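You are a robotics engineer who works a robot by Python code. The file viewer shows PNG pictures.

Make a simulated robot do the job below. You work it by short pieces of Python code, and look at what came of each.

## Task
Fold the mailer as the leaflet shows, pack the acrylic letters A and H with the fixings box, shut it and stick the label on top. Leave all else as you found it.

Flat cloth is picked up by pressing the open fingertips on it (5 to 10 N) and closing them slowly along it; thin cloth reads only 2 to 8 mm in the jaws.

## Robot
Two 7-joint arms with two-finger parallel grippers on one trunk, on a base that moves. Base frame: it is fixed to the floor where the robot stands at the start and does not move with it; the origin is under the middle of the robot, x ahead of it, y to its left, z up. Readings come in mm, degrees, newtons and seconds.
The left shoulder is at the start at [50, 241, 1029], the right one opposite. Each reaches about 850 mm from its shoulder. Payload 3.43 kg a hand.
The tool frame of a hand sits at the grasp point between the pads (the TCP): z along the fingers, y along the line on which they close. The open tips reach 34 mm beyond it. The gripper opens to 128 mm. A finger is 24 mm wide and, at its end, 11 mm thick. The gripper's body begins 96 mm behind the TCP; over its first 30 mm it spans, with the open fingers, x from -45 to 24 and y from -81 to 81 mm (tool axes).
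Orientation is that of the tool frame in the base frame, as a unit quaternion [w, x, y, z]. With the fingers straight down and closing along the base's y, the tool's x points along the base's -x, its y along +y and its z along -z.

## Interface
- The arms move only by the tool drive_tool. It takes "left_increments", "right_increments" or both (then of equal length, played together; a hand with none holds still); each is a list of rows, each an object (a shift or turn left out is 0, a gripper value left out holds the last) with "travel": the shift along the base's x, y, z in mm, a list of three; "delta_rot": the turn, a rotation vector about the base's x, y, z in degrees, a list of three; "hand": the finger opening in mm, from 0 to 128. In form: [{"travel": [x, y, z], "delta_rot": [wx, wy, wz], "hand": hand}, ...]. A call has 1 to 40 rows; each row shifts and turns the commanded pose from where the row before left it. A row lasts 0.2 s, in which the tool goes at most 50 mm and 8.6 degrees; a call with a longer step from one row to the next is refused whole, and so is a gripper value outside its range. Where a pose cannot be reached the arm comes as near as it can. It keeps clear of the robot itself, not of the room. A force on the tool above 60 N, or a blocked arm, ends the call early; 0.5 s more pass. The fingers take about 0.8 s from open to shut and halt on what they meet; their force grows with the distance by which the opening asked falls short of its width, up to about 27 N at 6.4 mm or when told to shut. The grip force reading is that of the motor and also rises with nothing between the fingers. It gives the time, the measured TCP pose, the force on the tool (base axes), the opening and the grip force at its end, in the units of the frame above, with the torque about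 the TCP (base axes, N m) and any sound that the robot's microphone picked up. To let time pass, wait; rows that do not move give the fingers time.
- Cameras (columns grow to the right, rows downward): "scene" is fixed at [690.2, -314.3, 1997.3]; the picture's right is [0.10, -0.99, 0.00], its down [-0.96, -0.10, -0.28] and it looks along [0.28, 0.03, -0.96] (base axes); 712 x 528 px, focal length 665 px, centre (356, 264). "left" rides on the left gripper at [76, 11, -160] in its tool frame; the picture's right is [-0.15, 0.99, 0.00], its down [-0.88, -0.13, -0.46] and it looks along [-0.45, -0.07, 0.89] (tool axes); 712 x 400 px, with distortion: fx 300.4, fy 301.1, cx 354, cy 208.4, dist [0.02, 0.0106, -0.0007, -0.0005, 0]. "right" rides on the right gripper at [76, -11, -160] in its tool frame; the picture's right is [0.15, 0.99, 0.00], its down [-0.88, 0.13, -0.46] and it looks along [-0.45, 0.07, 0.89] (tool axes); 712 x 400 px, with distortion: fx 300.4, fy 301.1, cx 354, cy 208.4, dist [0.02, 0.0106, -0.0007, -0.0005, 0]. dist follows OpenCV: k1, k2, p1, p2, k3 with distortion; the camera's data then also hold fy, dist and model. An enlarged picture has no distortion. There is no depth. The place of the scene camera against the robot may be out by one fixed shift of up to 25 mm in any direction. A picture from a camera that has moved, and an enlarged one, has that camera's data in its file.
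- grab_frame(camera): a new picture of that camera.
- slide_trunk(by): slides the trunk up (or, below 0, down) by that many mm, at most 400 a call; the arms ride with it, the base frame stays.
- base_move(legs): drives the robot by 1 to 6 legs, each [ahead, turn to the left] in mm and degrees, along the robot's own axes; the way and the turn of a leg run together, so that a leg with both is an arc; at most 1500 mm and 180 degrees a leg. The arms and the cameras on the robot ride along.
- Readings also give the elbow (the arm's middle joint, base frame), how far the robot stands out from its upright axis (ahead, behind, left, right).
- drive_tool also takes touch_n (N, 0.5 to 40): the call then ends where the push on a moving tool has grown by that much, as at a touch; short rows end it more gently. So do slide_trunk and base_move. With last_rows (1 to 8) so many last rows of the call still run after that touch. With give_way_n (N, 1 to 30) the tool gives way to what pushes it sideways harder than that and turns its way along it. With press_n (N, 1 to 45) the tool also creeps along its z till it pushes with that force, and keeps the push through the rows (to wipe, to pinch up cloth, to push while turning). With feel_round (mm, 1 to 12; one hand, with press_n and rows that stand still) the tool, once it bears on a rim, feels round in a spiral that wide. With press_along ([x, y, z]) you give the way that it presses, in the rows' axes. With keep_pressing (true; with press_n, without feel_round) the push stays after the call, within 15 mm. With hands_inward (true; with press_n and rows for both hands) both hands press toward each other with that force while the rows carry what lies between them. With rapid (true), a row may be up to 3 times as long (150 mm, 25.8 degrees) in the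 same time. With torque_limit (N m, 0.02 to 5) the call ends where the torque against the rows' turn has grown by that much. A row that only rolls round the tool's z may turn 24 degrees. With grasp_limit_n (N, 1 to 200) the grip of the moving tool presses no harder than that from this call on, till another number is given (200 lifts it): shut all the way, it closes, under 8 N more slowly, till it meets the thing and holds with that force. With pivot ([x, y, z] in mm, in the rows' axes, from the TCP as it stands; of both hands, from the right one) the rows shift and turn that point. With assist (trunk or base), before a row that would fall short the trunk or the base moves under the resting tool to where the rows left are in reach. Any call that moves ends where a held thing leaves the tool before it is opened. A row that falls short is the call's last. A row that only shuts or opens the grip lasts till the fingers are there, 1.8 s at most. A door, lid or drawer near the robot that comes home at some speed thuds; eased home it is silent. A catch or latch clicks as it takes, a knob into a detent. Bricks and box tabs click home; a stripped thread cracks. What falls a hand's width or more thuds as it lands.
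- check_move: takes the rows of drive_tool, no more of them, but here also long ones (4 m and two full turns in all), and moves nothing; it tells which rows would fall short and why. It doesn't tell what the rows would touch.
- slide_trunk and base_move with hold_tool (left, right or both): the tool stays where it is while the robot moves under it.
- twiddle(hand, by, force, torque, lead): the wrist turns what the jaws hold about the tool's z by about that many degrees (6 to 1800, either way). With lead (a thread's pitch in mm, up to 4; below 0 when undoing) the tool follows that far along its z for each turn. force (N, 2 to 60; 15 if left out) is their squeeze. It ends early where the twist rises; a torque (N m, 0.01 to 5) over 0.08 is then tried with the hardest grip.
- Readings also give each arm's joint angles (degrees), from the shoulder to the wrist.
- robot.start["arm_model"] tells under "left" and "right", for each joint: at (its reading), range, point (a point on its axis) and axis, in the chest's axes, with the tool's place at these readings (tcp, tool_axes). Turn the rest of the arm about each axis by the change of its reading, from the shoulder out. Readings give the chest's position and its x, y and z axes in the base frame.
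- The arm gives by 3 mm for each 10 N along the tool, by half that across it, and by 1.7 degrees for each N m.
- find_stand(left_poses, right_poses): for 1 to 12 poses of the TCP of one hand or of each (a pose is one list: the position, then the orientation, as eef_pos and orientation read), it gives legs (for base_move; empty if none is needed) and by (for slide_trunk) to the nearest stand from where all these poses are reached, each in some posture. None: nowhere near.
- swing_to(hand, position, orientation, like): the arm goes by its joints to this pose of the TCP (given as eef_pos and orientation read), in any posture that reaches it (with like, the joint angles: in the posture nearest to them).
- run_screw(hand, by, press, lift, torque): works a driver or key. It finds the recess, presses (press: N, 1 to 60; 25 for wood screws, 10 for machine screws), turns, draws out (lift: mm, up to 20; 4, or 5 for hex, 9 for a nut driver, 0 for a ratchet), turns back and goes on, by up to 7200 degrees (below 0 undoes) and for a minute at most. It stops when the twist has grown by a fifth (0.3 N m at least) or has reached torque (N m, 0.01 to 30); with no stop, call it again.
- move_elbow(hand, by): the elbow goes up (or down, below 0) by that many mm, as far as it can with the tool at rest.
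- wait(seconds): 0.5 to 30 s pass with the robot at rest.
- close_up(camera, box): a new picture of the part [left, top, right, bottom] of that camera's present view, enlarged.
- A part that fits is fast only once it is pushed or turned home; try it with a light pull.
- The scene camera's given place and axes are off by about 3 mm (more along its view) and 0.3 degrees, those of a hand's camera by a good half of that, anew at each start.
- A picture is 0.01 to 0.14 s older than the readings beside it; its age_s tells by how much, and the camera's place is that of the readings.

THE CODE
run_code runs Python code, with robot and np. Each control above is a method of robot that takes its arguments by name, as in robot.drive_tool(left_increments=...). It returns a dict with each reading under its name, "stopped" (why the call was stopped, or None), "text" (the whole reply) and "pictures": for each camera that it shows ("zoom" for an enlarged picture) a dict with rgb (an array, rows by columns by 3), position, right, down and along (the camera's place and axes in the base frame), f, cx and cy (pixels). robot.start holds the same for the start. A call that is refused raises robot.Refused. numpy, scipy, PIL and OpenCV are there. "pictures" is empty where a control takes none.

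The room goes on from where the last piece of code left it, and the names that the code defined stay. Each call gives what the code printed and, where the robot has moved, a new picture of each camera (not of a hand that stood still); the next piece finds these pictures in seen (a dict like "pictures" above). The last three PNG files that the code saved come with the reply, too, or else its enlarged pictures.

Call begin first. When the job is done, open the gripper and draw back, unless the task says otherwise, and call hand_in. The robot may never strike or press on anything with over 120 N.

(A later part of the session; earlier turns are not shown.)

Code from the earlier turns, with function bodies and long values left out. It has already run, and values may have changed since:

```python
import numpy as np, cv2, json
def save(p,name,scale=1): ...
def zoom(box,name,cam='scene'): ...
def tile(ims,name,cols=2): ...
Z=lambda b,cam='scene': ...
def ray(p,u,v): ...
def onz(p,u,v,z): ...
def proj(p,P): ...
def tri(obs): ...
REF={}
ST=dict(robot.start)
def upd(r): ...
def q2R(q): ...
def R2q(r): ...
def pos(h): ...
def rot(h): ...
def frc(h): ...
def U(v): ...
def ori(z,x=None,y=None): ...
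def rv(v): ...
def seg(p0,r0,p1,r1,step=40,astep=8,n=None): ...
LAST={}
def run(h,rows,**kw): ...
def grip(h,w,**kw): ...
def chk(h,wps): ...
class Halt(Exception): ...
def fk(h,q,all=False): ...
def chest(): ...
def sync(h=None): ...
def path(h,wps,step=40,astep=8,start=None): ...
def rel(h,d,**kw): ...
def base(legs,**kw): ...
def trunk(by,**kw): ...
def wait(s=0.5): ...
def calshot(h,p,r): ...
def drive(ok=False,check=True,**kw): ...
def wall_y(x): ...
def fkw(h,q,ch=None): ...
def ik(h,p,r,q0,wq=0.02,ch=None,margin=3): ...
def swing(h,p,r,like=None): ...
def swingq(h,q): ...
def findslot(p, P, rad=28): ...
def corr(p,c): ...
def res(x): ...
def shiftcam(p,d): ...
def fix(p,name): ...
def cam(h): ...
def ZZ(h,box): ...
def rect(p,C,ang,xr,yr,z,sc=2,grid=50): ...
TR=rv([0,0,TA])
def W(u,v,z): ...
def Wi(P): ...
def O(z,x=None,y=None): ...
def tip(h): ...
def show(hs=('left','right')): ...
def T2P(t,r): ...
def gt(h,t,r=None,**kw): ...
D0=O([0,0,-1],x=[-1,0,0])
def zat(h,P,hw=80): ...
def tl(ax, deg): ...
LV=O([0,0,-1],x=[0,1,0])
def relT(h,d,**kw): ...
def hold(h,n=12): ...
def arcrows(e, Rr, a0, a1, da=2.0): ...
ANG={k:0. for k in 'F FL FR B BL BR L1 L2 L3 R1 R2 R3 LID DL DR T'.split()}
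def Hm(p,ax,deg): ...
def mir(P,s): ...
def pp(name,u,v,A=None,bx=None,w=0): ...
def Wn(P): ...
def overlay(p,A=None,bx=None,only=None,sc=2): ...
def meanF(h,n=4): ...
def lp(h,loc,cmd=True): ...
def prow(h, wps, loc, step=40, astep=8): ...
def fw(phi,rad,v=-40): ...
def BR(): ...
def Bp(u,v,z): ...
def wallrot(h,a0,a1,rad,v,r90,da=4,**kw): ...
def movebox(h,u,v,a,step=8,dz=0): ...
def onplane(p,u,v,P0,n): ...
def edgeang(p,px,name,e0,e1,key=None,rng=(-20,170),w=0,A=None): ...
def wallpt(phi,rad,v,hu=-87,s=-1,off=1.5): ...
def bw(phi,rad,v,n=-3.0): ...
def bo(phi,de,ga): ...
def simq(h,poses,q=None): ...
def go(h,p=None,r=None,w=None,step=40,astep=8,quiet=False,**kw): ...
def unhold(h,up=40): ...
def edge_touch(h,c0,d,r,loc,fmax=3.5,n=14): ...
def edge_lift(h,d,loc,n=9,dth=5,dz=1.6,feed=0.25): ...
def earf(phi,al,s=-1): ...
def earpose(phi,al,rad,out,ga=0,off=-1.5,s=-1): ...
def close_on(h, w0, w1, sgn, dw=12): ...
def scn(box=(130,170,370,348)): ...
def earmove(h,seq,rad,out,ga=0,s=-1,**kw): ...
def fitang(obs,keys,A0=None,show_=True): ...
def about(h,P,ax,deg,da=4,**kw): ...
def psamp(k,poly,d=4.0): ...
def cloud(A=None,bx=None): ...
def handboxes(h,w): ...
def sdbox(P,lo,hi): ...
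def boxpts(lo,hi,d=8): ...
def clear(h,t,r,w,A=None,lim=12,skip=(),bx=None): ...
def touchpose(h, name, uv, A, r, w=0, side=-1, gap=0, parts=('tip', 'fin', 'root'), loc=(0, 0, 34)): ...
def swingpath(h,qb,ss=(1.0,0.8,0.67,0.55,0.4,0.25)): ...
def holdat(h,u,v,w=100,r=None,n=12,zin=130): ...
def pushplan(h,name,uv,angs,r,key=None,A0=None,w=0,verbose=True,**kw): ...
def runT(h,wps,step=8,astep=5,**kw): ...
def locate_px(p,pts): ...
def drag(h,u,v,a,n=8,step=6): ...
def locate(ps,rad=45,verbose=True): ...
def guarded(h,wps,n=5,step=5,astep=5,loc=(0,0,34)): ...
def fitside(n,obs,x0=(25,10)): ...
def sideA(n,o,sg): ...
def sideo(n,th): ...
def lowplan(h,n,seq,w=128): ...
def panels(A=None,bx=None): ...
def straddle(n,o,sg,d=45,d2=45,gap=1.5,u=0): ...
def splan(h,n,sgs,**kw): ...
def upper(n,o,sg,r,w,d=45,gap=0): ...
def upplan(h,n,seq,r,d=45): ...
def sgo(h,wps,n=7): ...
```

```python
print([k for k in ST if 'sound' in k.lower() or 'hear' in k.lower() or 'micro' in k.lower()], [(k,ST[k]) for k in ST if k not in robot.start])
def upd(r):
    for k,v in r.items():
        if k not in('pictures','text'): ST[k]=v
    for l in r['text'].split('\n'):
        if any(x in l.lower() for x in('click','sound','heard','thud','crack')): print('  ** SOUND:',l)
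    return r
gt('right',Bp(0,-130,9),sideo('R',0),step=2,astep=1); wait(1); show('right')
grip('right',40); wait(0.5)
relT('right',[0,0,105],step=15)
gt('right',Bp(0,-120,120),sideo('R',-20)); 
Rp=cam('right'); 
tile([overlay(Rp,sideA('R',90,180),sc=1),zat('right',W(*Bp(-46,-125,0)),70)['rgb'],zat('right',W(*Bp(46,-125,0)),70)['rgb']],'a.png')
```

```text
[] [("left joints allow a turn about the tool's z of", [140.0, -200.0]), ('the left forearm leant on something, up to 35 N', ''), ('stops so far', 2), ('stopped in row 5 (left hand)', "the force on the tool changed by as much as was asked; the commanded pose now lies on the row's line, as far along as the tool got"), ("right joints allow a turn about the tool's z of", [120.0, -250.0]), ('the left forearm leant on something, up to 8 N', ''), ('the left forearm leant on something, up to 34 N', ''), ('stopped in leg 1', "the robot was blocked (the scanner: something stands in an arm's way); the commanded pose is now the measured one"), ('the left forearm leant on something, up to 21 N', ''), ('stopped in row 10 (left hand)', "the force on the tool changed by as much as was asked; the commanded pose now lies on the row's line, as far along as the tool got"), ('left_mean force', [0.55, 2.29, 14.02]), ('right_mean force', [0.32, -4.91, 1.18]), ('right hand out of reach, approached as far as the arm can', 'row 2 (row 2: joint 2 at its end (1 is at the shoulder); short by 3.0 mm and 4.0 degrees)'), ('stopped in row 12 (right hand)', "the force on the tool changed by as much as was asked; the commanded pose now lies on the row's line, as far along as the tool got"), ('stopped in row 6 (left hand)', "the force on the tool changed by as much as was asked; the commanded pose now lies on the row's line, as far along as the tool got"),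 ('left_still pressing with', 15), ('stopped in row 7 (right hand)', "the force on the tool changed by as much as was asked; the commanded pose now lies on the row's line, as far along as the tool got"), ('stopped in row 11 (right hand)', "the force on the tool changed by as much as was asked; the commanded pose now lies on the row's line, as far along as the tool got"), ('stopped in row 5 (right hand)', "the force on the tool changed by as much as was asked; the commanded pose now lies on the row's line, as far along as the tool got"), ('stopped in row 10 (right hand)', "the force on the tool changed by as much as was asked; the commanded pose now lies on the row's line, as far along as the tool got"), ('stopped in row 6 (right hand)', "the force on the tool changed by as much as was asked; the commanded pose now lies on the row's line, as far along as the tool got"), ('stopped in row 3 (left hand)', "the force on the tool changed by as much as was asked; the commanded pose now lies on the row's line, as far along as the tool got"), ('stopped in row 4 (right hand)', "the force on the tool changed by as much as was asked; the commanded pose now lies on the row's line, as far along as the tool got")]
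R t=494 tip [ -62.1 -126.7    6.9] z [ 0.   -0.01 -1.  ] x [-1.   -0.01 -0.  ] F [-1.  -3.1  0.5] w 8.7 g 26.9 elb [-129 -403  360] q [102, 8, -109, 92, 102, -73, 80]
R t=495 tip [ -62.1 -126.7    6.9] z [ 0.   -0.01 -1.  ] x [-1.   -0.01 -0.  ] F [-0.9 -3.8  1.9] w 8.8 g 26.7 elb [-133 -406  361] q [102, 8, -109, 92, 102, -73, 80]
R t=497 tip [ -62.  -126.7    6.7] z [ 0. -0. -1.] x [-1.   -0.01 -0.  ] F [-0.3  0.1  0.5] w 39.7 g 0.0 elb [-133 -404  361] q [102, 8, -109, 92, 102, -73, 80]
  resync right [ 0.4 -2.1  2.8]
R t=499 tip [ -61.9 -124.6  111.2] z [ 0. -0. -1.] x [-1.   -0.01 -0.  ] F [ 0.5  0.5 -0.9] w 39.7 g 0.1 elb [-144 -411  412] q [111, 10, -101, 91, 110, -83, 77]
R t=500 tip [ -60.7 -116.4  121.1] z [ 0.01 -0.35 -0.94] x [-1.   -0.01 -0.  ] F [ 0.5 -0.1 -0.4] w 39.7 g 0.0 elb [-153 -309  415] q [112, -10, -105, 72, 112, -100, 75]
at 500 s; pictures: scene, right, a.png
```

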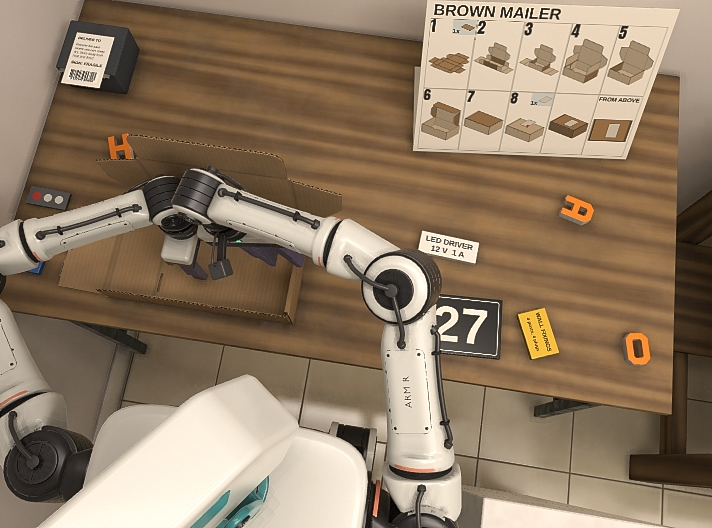

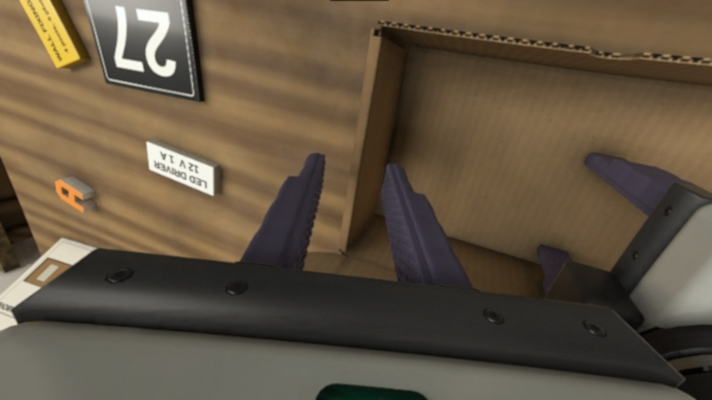

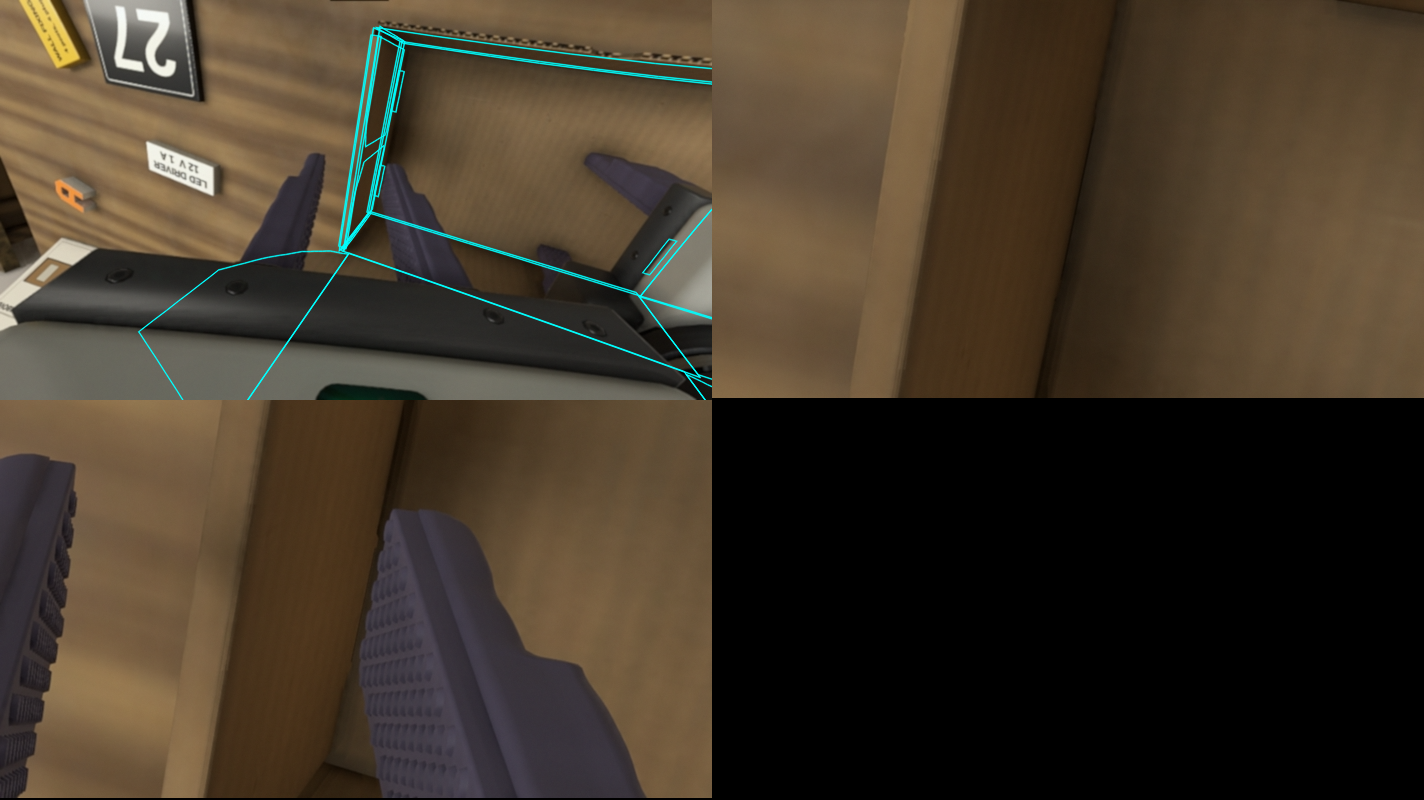

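```python
gt('right',Bp(0,-130,115),sideo('R',0),w=0); gt('right',Bp(0,-130,98),step=10)
relT('right',[0,0,-15],step=1,touch_n=2)
for i in range(5):
    relT('right',[0,0,-1.2],quiet=True); F=meanF('right',3); print(Wi(tip('right')),F)
    if F[2]>16: break
sync('right'); relT('right',[0,0,40]); sync('right')
```

```text
R t=501 tip [ -62.  -124.6  115.8] z [-0.  0. -1.] x [-1.   -0.01  0.  ] F [ 0.  -0.2  0.5] w 0.3 g 21.4 elb [-148 -414  410] q [111, 10, -100, 91, 111, -84, 76]
R t=502 tip [ -60.6 -125.9   98.1] z [-0. -0. -1.] x [-1.   -0.02  0.  ] F [ 0.  -0.5  0.6] w 0.3 g 21.0 elb [-142 -415  404] q [109, 10, -101, 91, 109, -82, 77]
  >> stopped in row 10 (right hand): the force on the tool changed by as much as was asked; the commanded pose now lies on the row's line, as far along as the tool got
R t=504 tip [ -61.3 -127.7   92.3] z [-0. -0. -1.] x [-1.   -0.02  0.  ] F [-0.3 -0.6  0.7] w 0.3 g 21.2 elb [-142 -415  404] q [109, 10, -103, 92, 109, -81, 77]
[ -60.5 -125.9   91.2] [ 0.7 -0.8  1.3]
[ -60.5 -125.6   90.9] [ 0.2 -1.2  5. ]
[ -60.5 -125.6   90.8] [-0.4 -2.4  7.8]
[ -60.5 -125.6   90.7] [ 0.2 -1.   7.2]
[ -60.4 -125.5   90.7] [-0.8 -2.5 10. ]
R t=510 tip [ -61.4 -126.7  129.1] z [-0. -0. -1.] x [-1.   -0.01  0.  ] F [0.4 0.3 0.3] w 0.3 g 21.9 elb [-145 -417  417] q [112, 10, -100, 90, 112, -85, 76]
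at 510 s; pictures: scene, right
```

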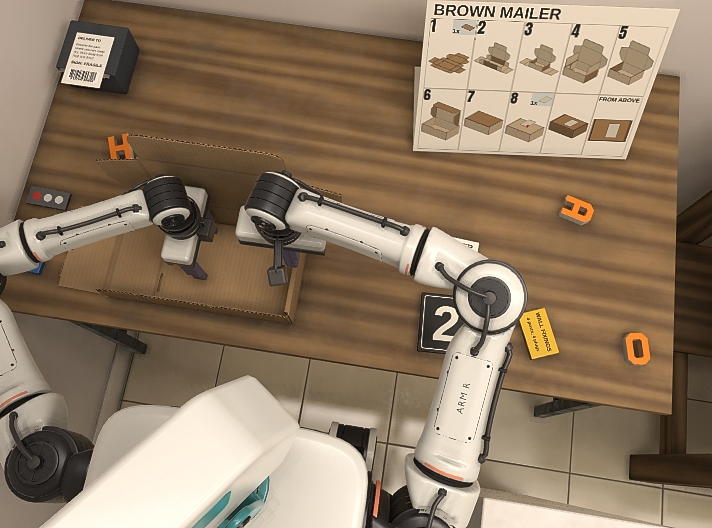

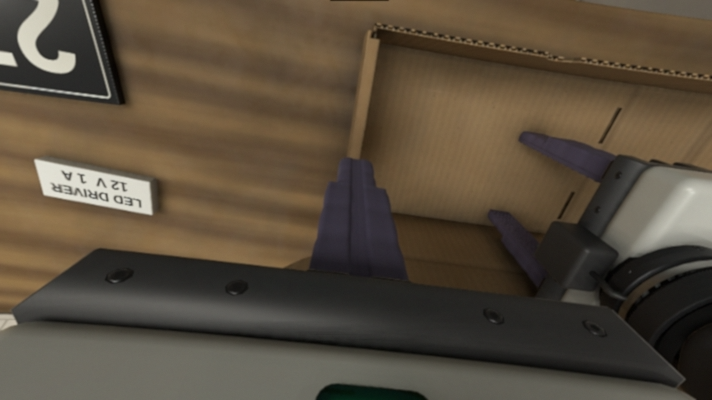

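```python
gt('right',[-80,-300,170],D0)
unhold('left',15); gt('left',Bp(-5,55,14),step=10); gt('left',Bp(-5,55,110),w=128)
rl=BR()*tl('u',-48)*LV
print(clear('left',Bp(-8,-15,100),rl,128))
gt('left',Bp(-8,-15,100),rl)
ANG.update(sideA('R',90,180))
a=zat('left',W(*Bp(-46,-125,3)),60); b=zat('left',W(*Bp(46,-125,3)),60)
tile([a['rgb'],b['rgb'],overlay(a,sc=1),overlay(b,sc=1)],'a.png')
```

```text
resync right [ 2.9 -0.2  3.2]
R t=512 tip [ -82.9 -299.9  166.8] z [ 0.  0. -1.] x [-1.  0. -0.] F [-0.5 -0.3 -0.3] w 0.3 g 21.5 elb [-216 -568  421] q [118, 41, -99, 110, 113, -92, 67]
  resync left [ 1.3 -1.2  6.4]
L t=512 tip [-41.3  57.9   8.8] z [-0. -0. -1.] x [-0.  1. -0.] F [-0.2 -0.1  0. ] w 80.3 g 0.1 elb [-202  312  286] q [86, 46, -90, 107, 86, -88, -28]
L t=513 tip [-67.1  59.8  12.9] z [ 0.01  0.   -1.  ] x [-0.  1.  0.] F [-0.1 -0.8 -0.5] w 80.3 g 0.1 elb [-212  325  293] q [86, 48, -90, 114, 86, -89, -24]
L t=515 tip [-68.1  57.7 109.2] z [-0. -0. -1.] x [-0.01  1.   -0.  ] F [-0.  -0.9 -0.1] w 127.9 g 0.1 elb [-210  318  330] q [95, 48, -82, 112, 98, -99, -24]
['F/tip- 7.0']
L t=516 tip [-68.5 -11.3 100.7] z [ 0.   -0.74 -0.67] x [-0.01  0.67 -0.74] F [-0.6 -0.1 -0.3] w 127.9 g 0.1 elb [-301  382  267] q [70, 67, -72, 112, 121, -61, -55]
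at 516 s; pictures: scene, right, left, a.png
```

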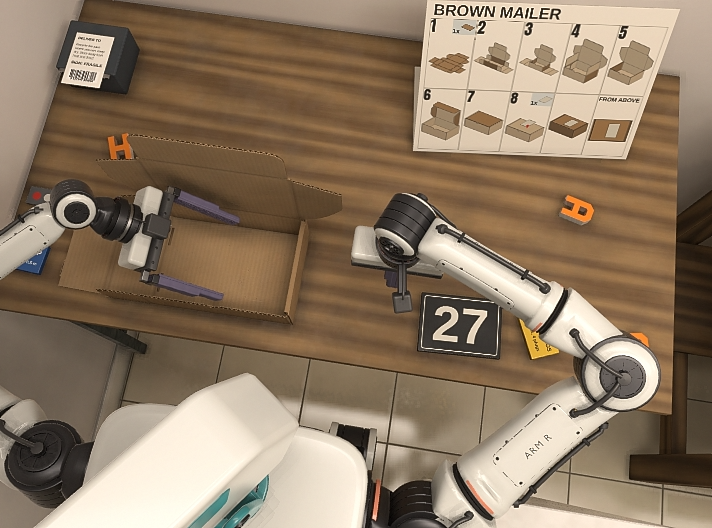

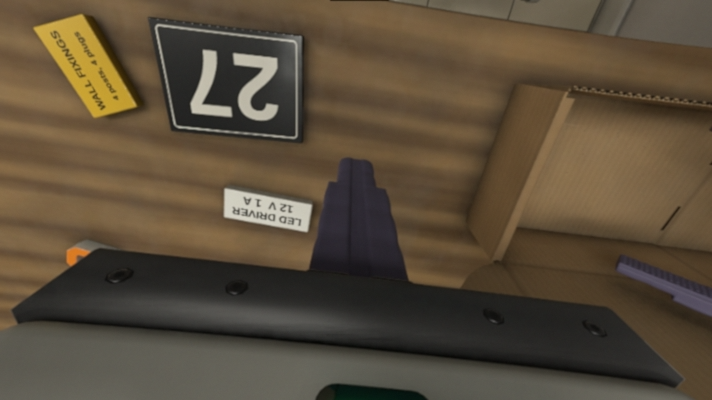

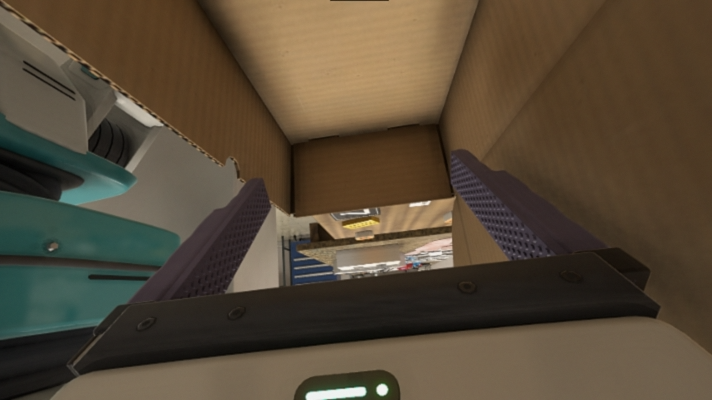

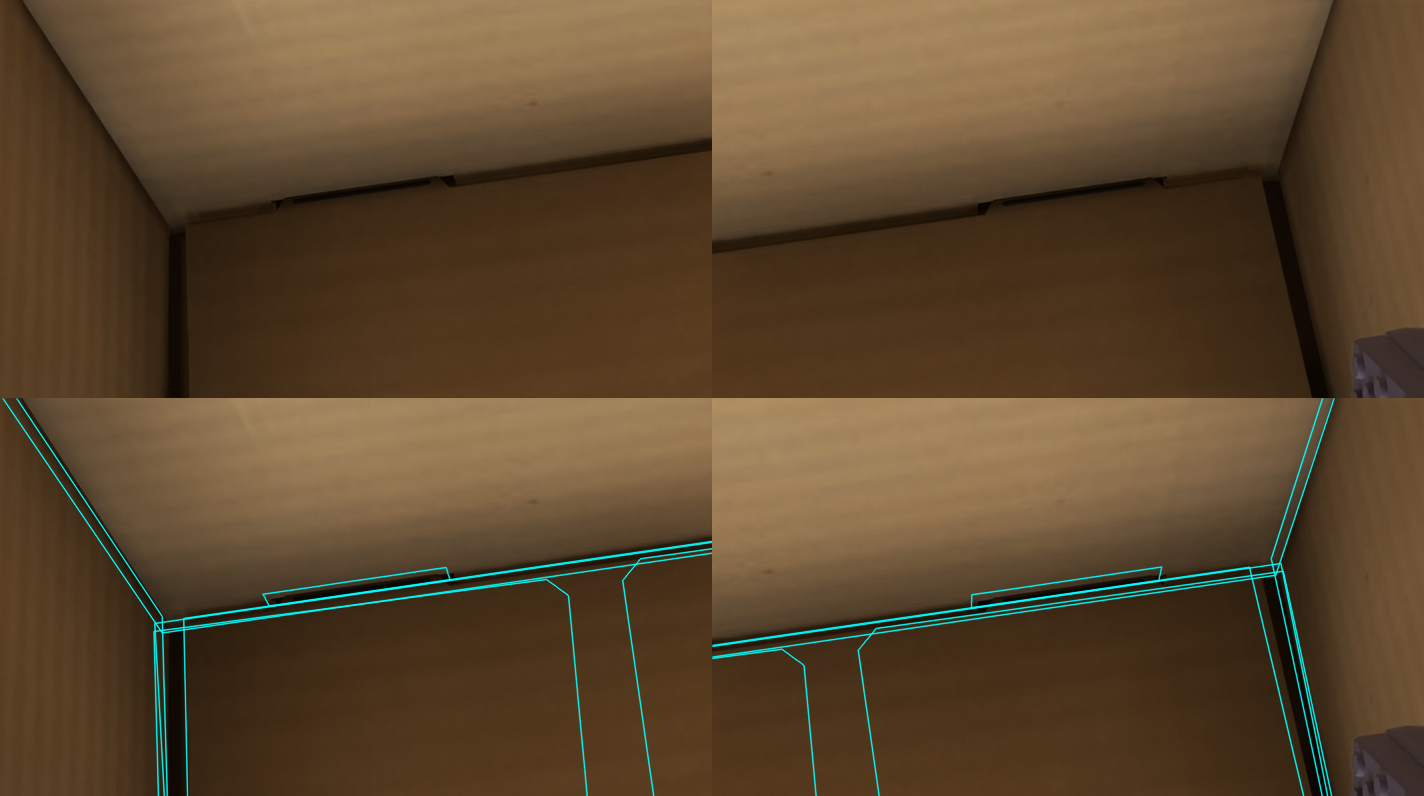

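```python
a=zat('right',W(*Bp(-84,-131,86)),40); b=zat('left',W(*Bp(-80,-126,80)),40); c=zat('left',W(*Bp(46,-125,1)),30); d=zat('scene',W(*Bp(-84,-131,86)),15)
tile([a['rgb'],overlay(a,sc=1),b['rgb'],overlay(b,sc=1),c['rgb'],d['rgb']],'a.png')
t=REF['br2']; save(cv2.resize(t['rgb'][180:280,540:620],None,fx=6,fy=6,interpolation=cv2.INTER_CUBIC),'b.png')
```

```text
at 516 s; pictures: a.png, b.png
```

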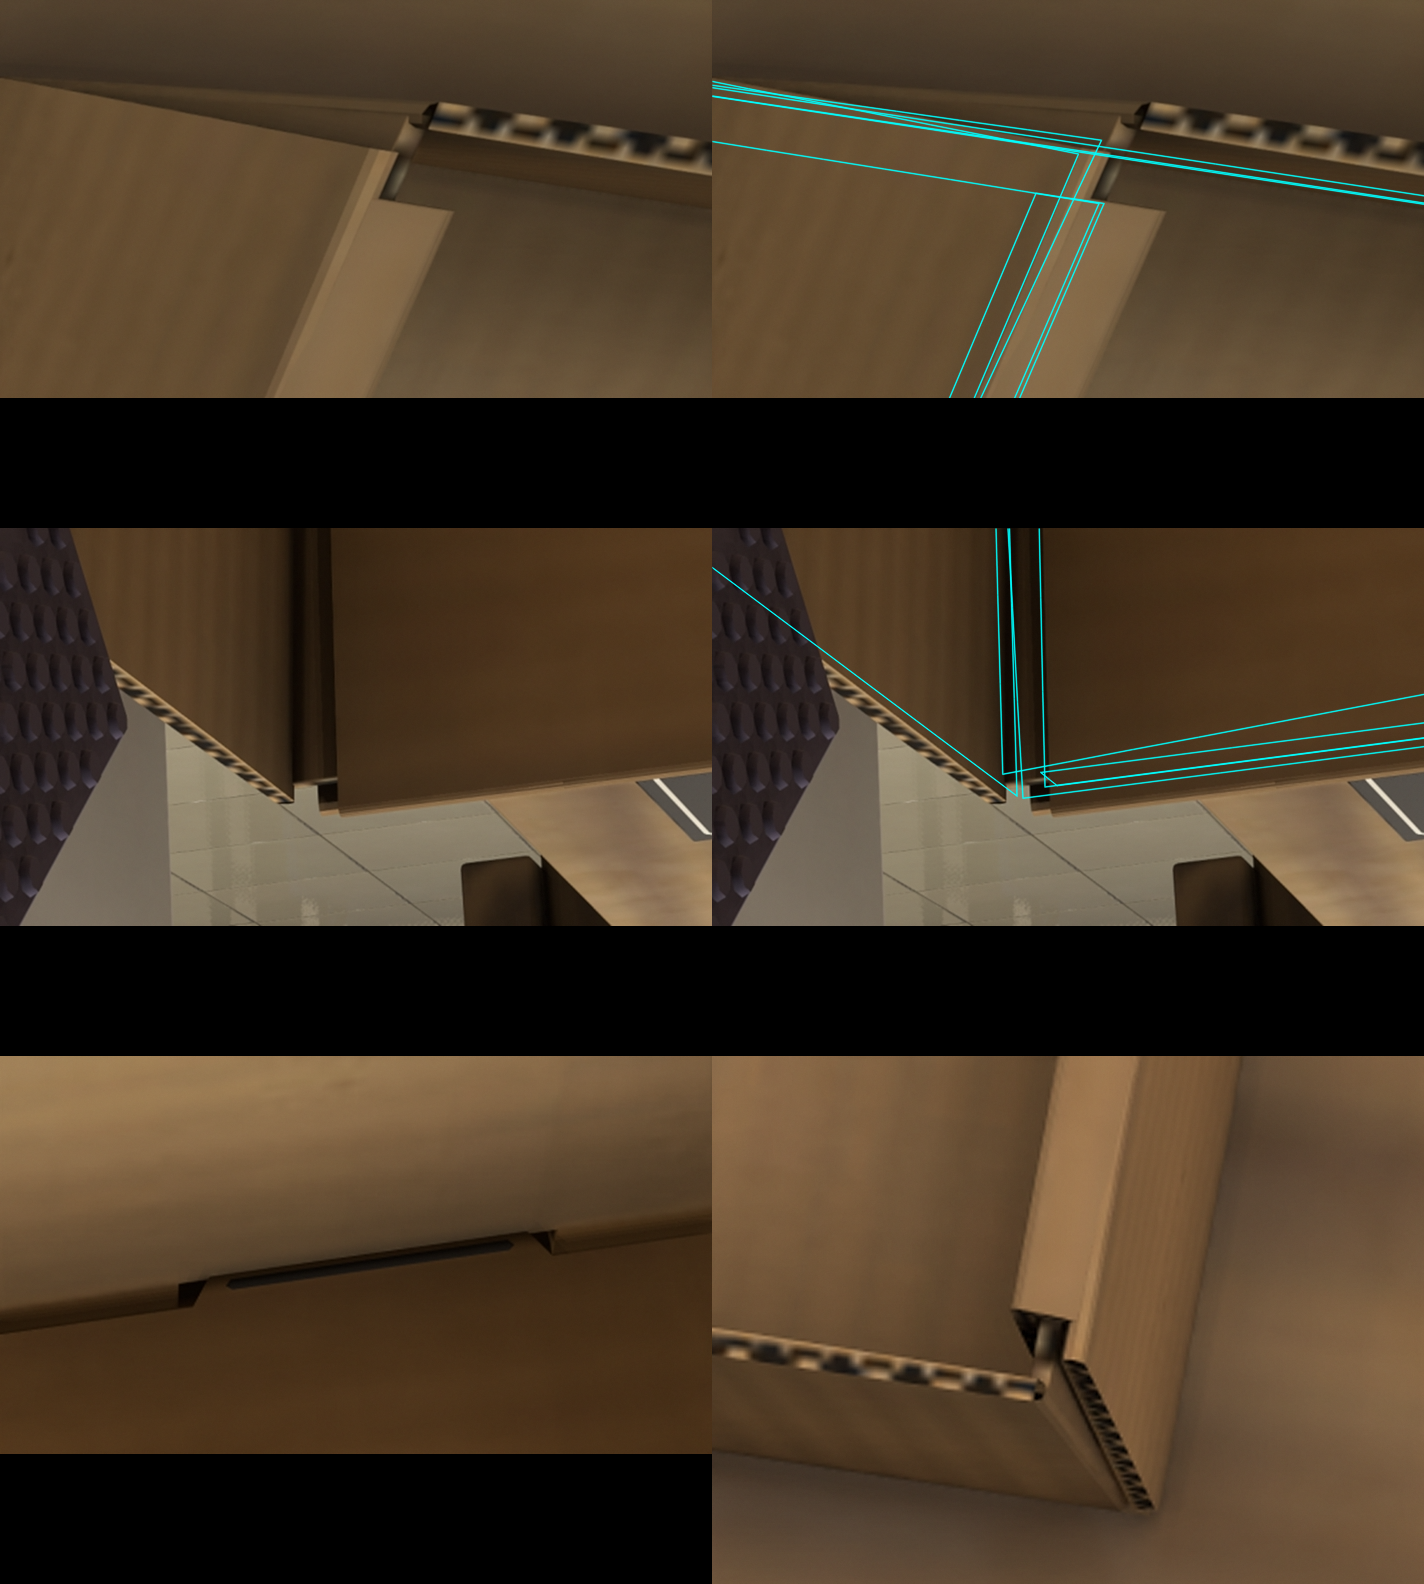

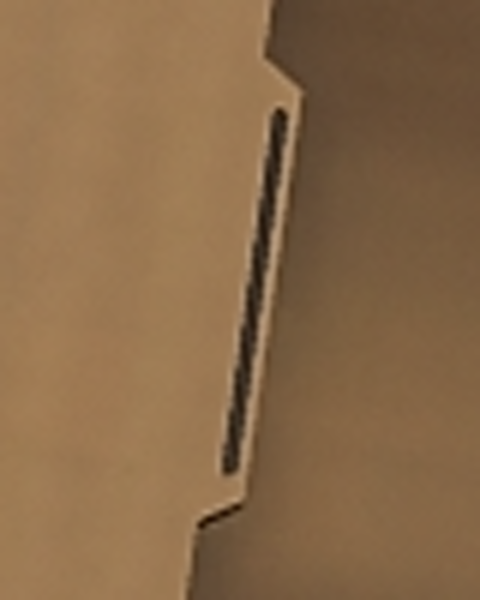

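```python
gt('left',Bp(-8,60,120),BR()*tl('u',-15)*LV)
gt('right',Bp(0,-129,125),sideo('R',0),w=0); gt('right',Bp(0,-129,95),step=10)
relT('right',[0,0,-10],step=1,touch_n=3)
for n in (12,20,26,32):
    run('right',[{}]*5,press_n=n); print(n,Wi(tip('right')),frc('right'))
    if any('click' in l for l in LAST['r']['text'].split('\n')): break
unhold('right',45)
```

```text
L t=518 tip [-70.6  63.4 120.6] z [ 0.01 -0.26 -0.97] x [-0.01  0.97 -0.26] F [ 0.5 -0.4  0.9] w 127.9 g 0.1 elb [-260  363  311] q [91, 59, -77, 113, 104, -90, -34]
R t=520 tip [ -59.2 -125.2  126. ] z [-0. -0. -1.] x [-1.   -0.01  0.  ] F [0.1 1.  0.6] w 0.3 g 20.7 elb [-145 -413  417] q [111, 10, -100, 90, 111, -85, 77]
R t=521 tip [ -59.8 -123.8   95.4] z [-0. -0. -1.] x [-1.   -0.01  0.  ] F [0.1 0.2 0.3] w 0.3 g 21.2 elb [-140 -411  401] q [108, 10, -101, 91, 108, -82, 78]
  >> stopped in row 7 (right hand): the force on the tool changed by as much as was asked; the commanded pose now lies on the row's line, as far along as the tool got
R t=523 tip [ -59.7 -126.7   90.7] z [-0. -0. -1.] x [-1.   -0.01  0.  ] F [0.8 0.8 0. ] w 0.3 g 21.5 elb [-141 -412  399] q [108, 10, -102, 92, 108, -82, 78]
12 [ -59.7 -126.5   90.3] [-0.3 -1.3 11. ]
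20 [ -59.7 -126.2   90.2] [-0.9 -2.1 18.3]
26 [ -60. -124.   90.] [-2.1 -2.1 26.9]
32 [ -60. -124.   90.] [-1.4 -2.8 32.2]
  resync right [ 1.5  0.2 16.4]
R t=530 tip [ -61.6 -124.6  118.6] z [ 0. -0. -1.] x [-1.   -0.01 -0.  ] F [-0.7 -0.4 -0.3] w 0.3 g 21.7 elb [-143 -412  405] q [110, 10, -99, 91, 109, -85, 78]
at 530 s; pictures: scene, right, left
```

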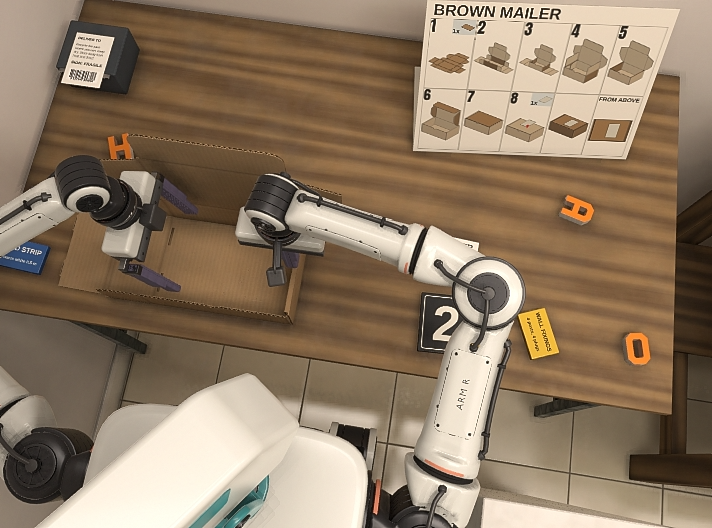

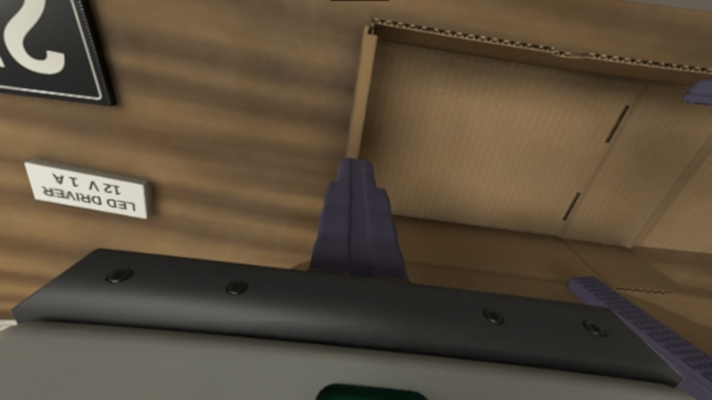

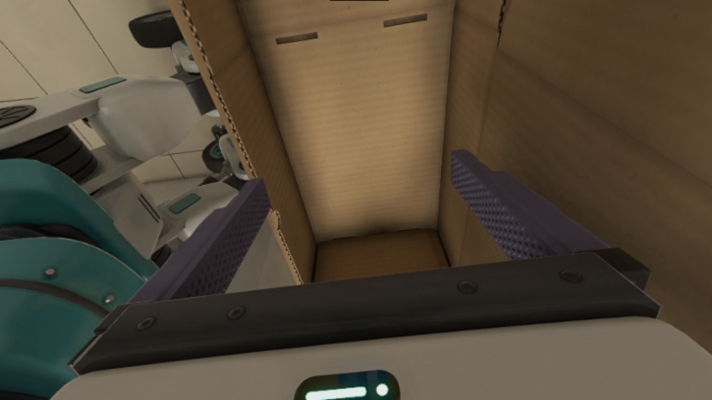

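```python
gt('right',[-80,-300,170],D0,quiet=True)
rl=BR()*tl('u',-48)*LV
gt('left',Bp(-5,-15,100),rl,w=100)
rl2=BR()*tl('u',-55)*LV
print(clear('left',Bp(0,-85,55),rl2,100))
gt('left',Bp(0,-85,55),rl2,step=15)
c=zat('left',W(*Bp(46,-125,1)),45); d=zat('left',W(*Bp(-46,-125,1)),45)
tile([c['rgb'],d['rgb']],'a.png',1); print(Wi(c['position']))
```

```text
L t=532 tip [-67.5 -12.1 100.7] z [ 0.01 -0.74 -0.67] x [-0.01  0.67 -0.74] F [ 0.8  0.9 -0.5] w 100.1 g 0.1 elb [-298  383  270] q [70, 67, -72, 112, 120, -61, -54]
['LID/body 6.4']
L t=534 tip [-62.4 -82.1  54.2] z [ 0.01 -0.82 -0.58] x [-0.01  0.58 -0.82] F [ 0.  -0.1  0.2] w 100.1 g 0.0 elb [-268  359  233] q [65, 59, -77, 110, 119, -48, -57]
[-54.2 124.2 102.7]
at 534 s; pictures: scene, right, left, a.png
```

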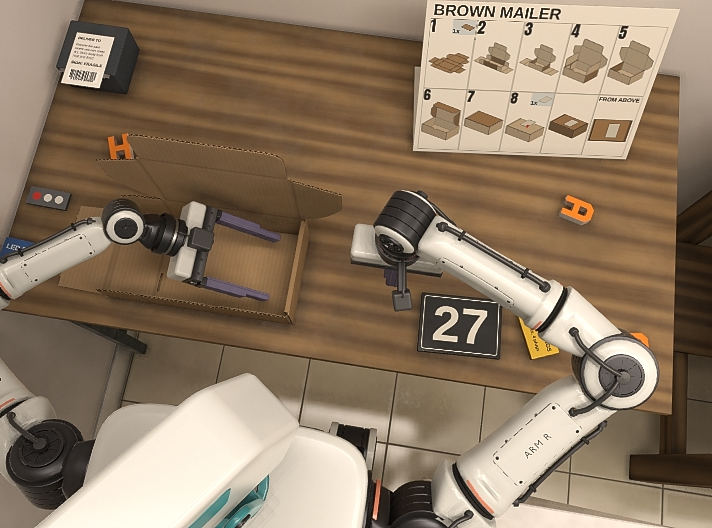

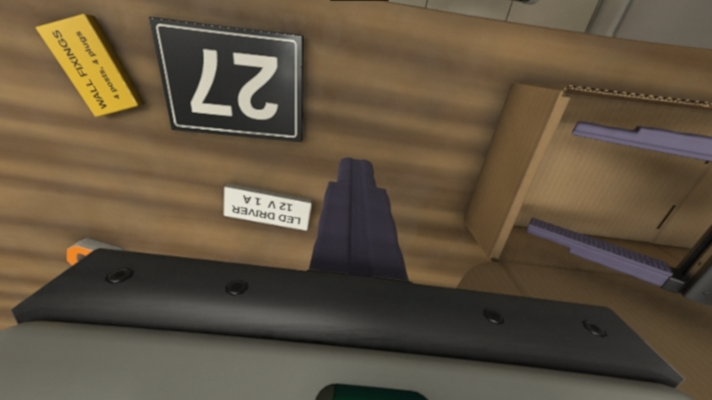

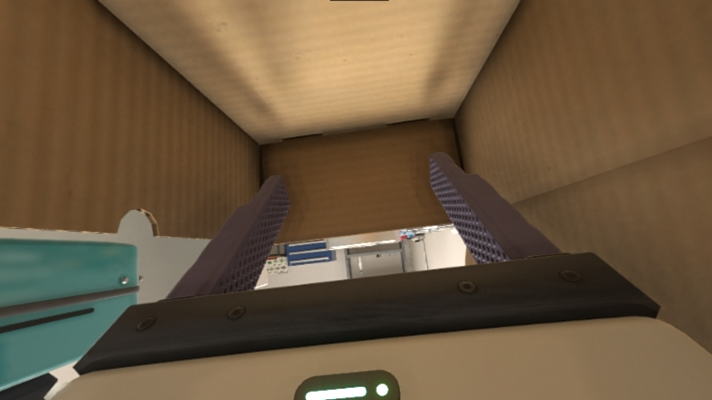

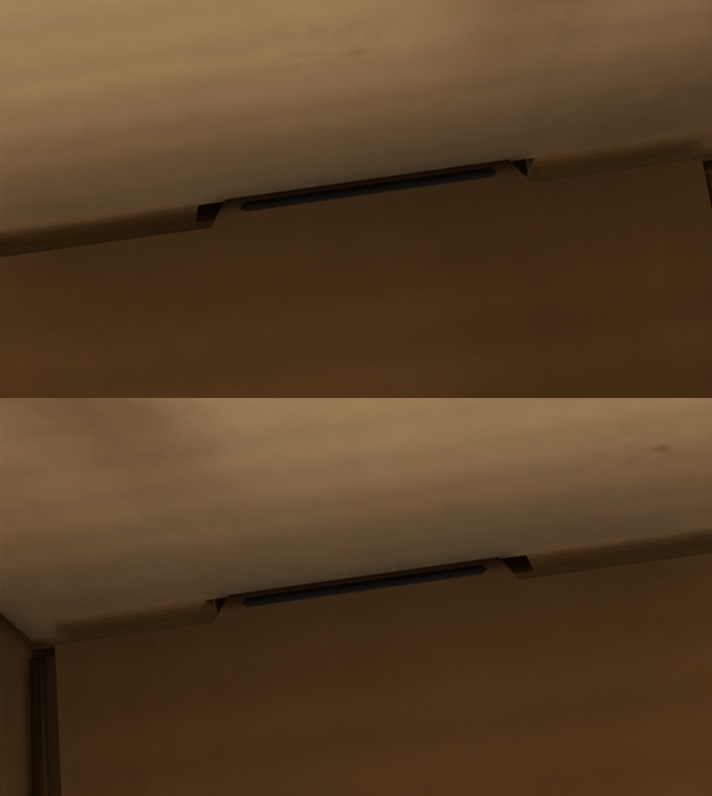

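```python
V1=c
gt('left',Bp(-3,-85,60),BR()*tl('u',-25)*LV,step=15)
V2=zat('left',W(*Bp(46,-125,1)),45)
gt('left',Bp(-3,-100,55),BR()*tl('u',2)*LV,w=90,step=15)
V3=zat('left',W(*Bp(46,-125,1)),45)
for V in (V1,V2,V3): print(Wi(V['position']))
tile([V2['rgb'],V3['rgb']],'a.png',1)
```

```text
L t=535 tip [-64.7 -81.3  61.4] z [ 0.01 -0.42 -0.91] x [-0.01  0.91 -0.42] F [ 0.3 -0.4  0.8] w 100.1 g 0.2 elb [-196  304  290] q [86, 44, -85, 113, 97, -69, -22]
L t=536 tip [-64.7 -96.6  57. ] z [ 0.01  0.03 -1.  ] x [-0.02  1.    0.03] F [-0.1  0.1  0.8] w 89.9 g 0.0 elb [-135  187  336] q [97, 19, -94, 100, 96, -89, -8]
[-54.2 124.2 102.7]
[-56.1  73.1 205.6]
[-58.  -22.8 254.3]
at 536 s; pictures: scene, left, a.png
```

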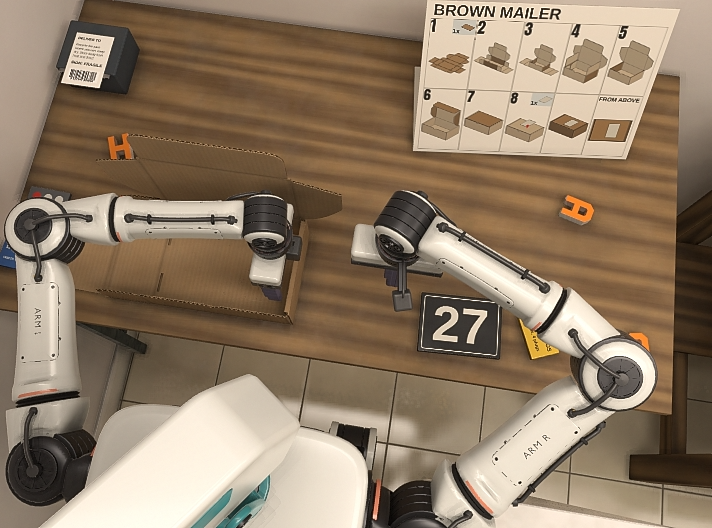

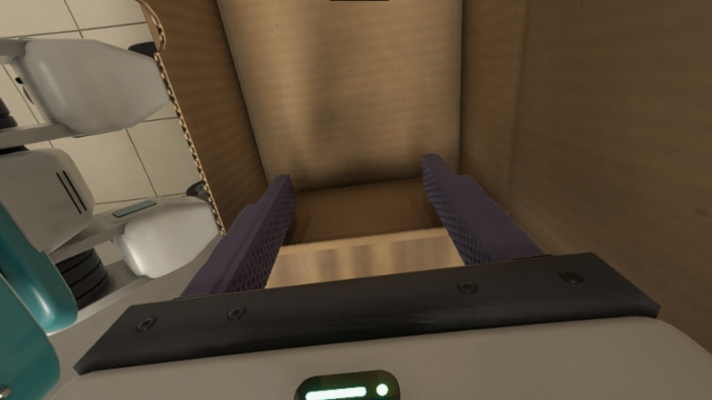

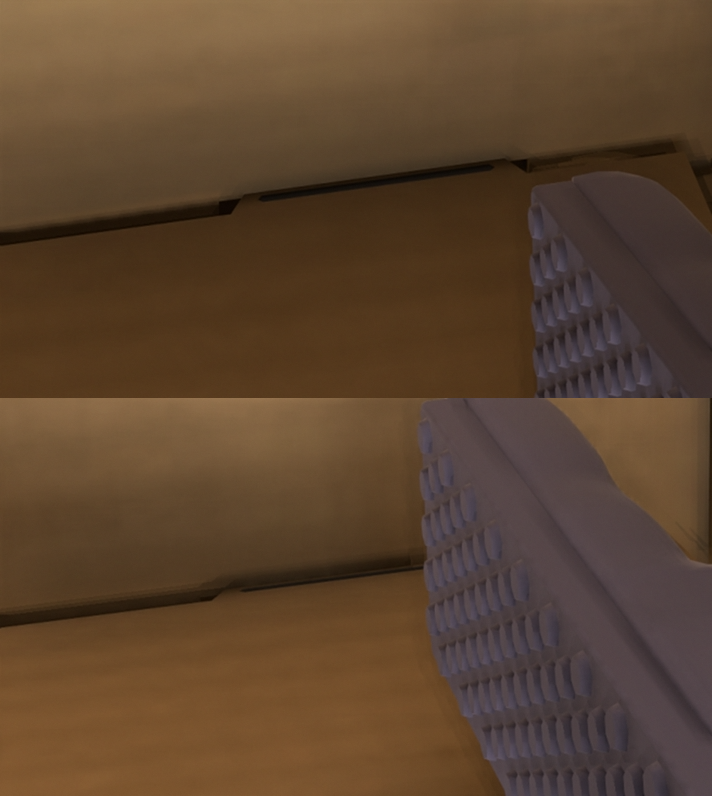

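```python
gt('left',Bp(-8,-60,70),BR()*LV,step=20,quiet=True); gt('left',Bp(-8,60,120),BR()*tl('u',-15)*LV,w=100)
locate([scn(),cam('left')])
gt('right',Bp(0,-130.5,120),sideo('R',0),w=36); gt('right',Bp(0,-130.5,18),step=20)
grip('right',0)
for i in range(12):
    relT('right',[0,0,-1.8],quiet=True); F=TR.inv().apply(frc('right')); print(Wi(tip('right')),F,ST['right_gripper_width'])
    if F[2]>42 or Wi(tip('right'))[2]<10: break
```

```text
L t=539 tip [-72.3  61.1 120.5] z [ 0.01 -0.26 -0.97] x [-0.01  0.97 -0.26] F [-0.2 -0.2  0.5] w 100.0 g 0.1 elb [-258  362  328] q [96, 60, -83, 114, 106, -88, -33]
box [-61.6, 4.8, 0.2] slots [3, 2, 3] res 1.1
R t=541 tip [ -61.1 -124.4  121.5] z [-0.  0. -1.] x [-1.  0.  0.] F [0.3 0.4 0.4] w 36.1 g 0.0 elb [-145 -415  411] q [110, 10, -99, 90, 110, -85, 78]
R t=542 tip [ -60.4 -125.8   19.9] z [-0.  0. -1.] x [-1.  0.  0.] F [-0.1  0.5  0.7] w 36.1 g 0.0 elb [-128 -410  362] q [101, 9, -106, 92, 101, -75, 80]
R t=544 tip [ -60.2 -126.1   19.6] z [-0.  0. -1.] x [-1.  0.  0.] F [ 0.3 -0.8  0.5] w 8.6 g 27.1 elb [-132 -409  359] q [101, 9, -106, 92, 101, -75, 80]
[ -60.2 -126.1   19.6] [ 1.1 -1.7  4.3] 8.6
[ -60.3 -125.9   19.6] [ 0.8 -1.1  8.9] 8.6
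[ -60.3 -125.9   19.6] [-0.5 -2.  10.7] 8.6
[ -60.3 -125.9   19.6] [ 1.  -1.8 14.9] 8.6
[ -60.2 -126.    19.6] [ 0.5  0.1 19. ] 8.6
[ -60.2 -126.    19.6] [ 0.4 -1.2 20.6] 8.6
[ -60.3 -125.9   19.5] [-1.4 -2.  25.2] 8.6
[ -59.2 -125.1   18.3] [-2.7 -2.3 27.4] 9.0
  ** SOUND: heard: click, click
  >> heard: click, click
[ -59.2 -125.1   18.1] [-1.6 -2.5 29.3] 8.9
[ -59.8 -125.9   17.4] [-3.9 -3.8 30.2] 9.2
  ** SOUND: heard: click, click
  >> heard: click, click
[ -58.7 -124.4   13. ] [-1.  -2.  29.5] 9.2
[ -59.  -124.    11.3] [-1.8 -4.9 30.2] 9.3
at 549 s; pictures: scene, right, left, 1018_zoom.png
```

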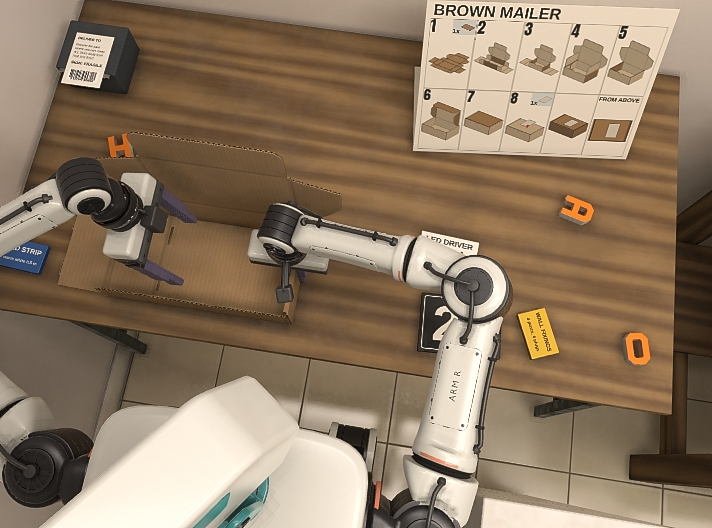

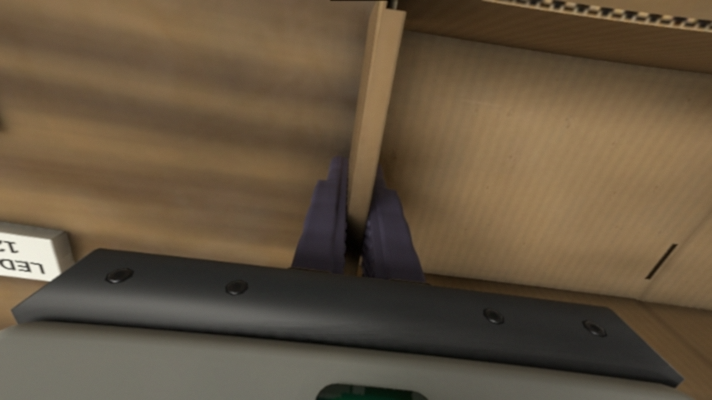

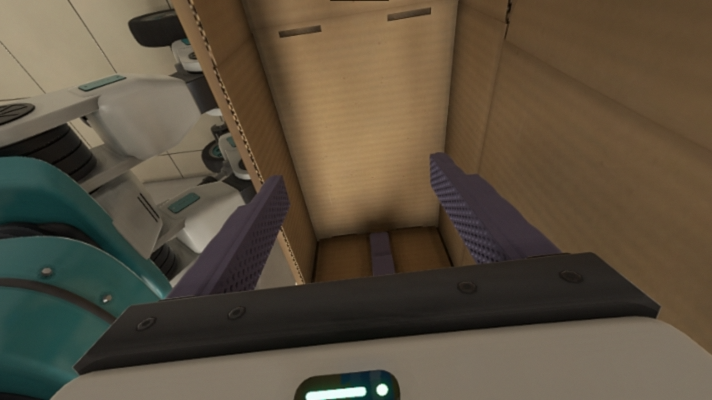

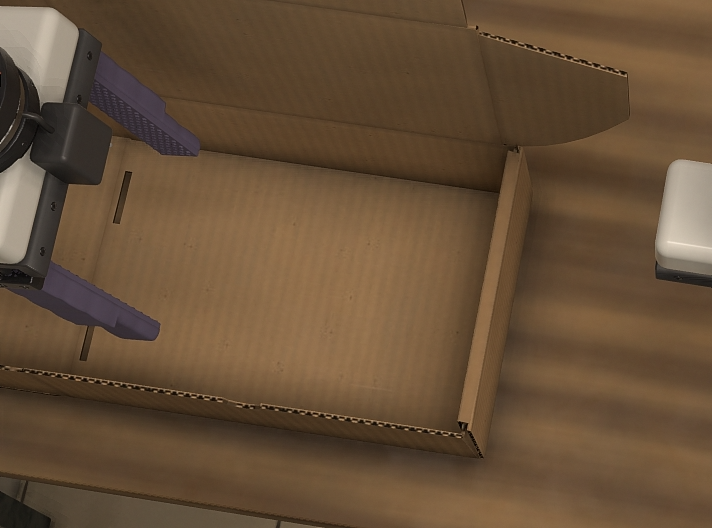

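```python
sync('right'); relT('right',[0,0,4],quiet=True); 
grip('right',36); sync('right')
gt('right',Bp(0,-130,115),sideo('R',0),step=20); grip('right',0); gt('right',Bp(0,-129,95),step=10)
relT('right',[0,0,-12],step=1,touch_n=3)
for n in (12,24,35):
    run('right',[{}]*5,press_n=n); print(n,Wi(tip('right')),frc('right'))
unhold('right',45)
gt('right',[-80,-300,170],D0,quiet=True)
gt('left',Bp(-5,-15,100),rl,w=100,quiet=True); gt('left',Bp(0,-85,55),rl2,step=15)
c=zat('left',W(*Bp(46,-125,1)),45); d=zat('left',W(*Bp(-46,-125,1)),45)
tile([c['rgb'],d['rgb']],'a.png',1)
```

```text
R t=550 tip [ -58.8 -124.1    9.7] z [ 0.  0. -1.] x [-1.  0. -0.] F [ 0.4 -0.2  0.8] w 35.9 g 0.0 elb [-130 -408  356] q [100, 9, -106, 92, 99, -75, 80]
  resync right [-0.   1.8  6.9]
R t=552 tip [ -61.2 -126.9  108.1] z [-0.  0. -1.] x [-1.  0.  0.] F [-0.1 -0.6  0.2] w 35.9 g 0.0 elb [-142 -414  402] q [109, 11, -99, 92, 108, -84, 78]
R t=553 tip [ -61.3 -126.9  108.1] z [-0.  0. -1.] x [-1.   -0.01  0.  ] F [-0.7  0.2 -0.5] w 0.0 g 21.2 elb [-142 -414  402] q [108, 11, -99, 92, 108, -84, 78]
R t=554 tip [ -63.5 -125.    93.7] z [-0. -0. -1.] x [-1.   -0.01  0.  ] F [ 0.3  0.2 -0.6] w 0.0 g 21.0 elb [-136 -415  393] q [107, 10, -100, 92, 107, -83, 78]
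  >> stopped in row 7 (right hand): the force on the tool changed by as much as was asked; the commanded pose now lies on the row's line, as far along as the tool got
R t=555 tip [ -62.3 -122.5   90.1] z [-0.  0. -1.] x [-1.   -0.01  0.  ] F [ 0.  -0.3  1.2] w 0.0 g 21.6 elb [-139 -412  392] q [107, 10, -100, 92, 106, -83, 78]
12 [ -62.1 -123.8   89.5] [-0.5 -1.5 11.8]
24 [ -62.1 -123.7   89. ] [-1.1 -2.4 24.2]
35 [ -63.8 -123.5   88.5] [-2.6 -3.  33.7]
  resync right [-2.1  0.5 16.9]
R t=561 tip [ -62.  -124.   116.6] z [-0.01 -0.   -1.  ] x [-1.   -0.01  0.01] F [ 0.6  0.5 -0.3] w 0.0 g 22.1 elb [-139 -412  404] q [108, 10, -97, 90, 108, -86, 78]
L t=565 tip [-63.1 -81.6  57.4] z [ 0.01 -0.82 -0.58] x [-0.01  0.58 -0.82] F [-0.3  0.8  0.1] w 100.0 g 0.0 elb [-264  358  244] q [68, 59, -81, 110, 120, -46, -58]
at 565 s; pictures: scene, right, left, a.png
```

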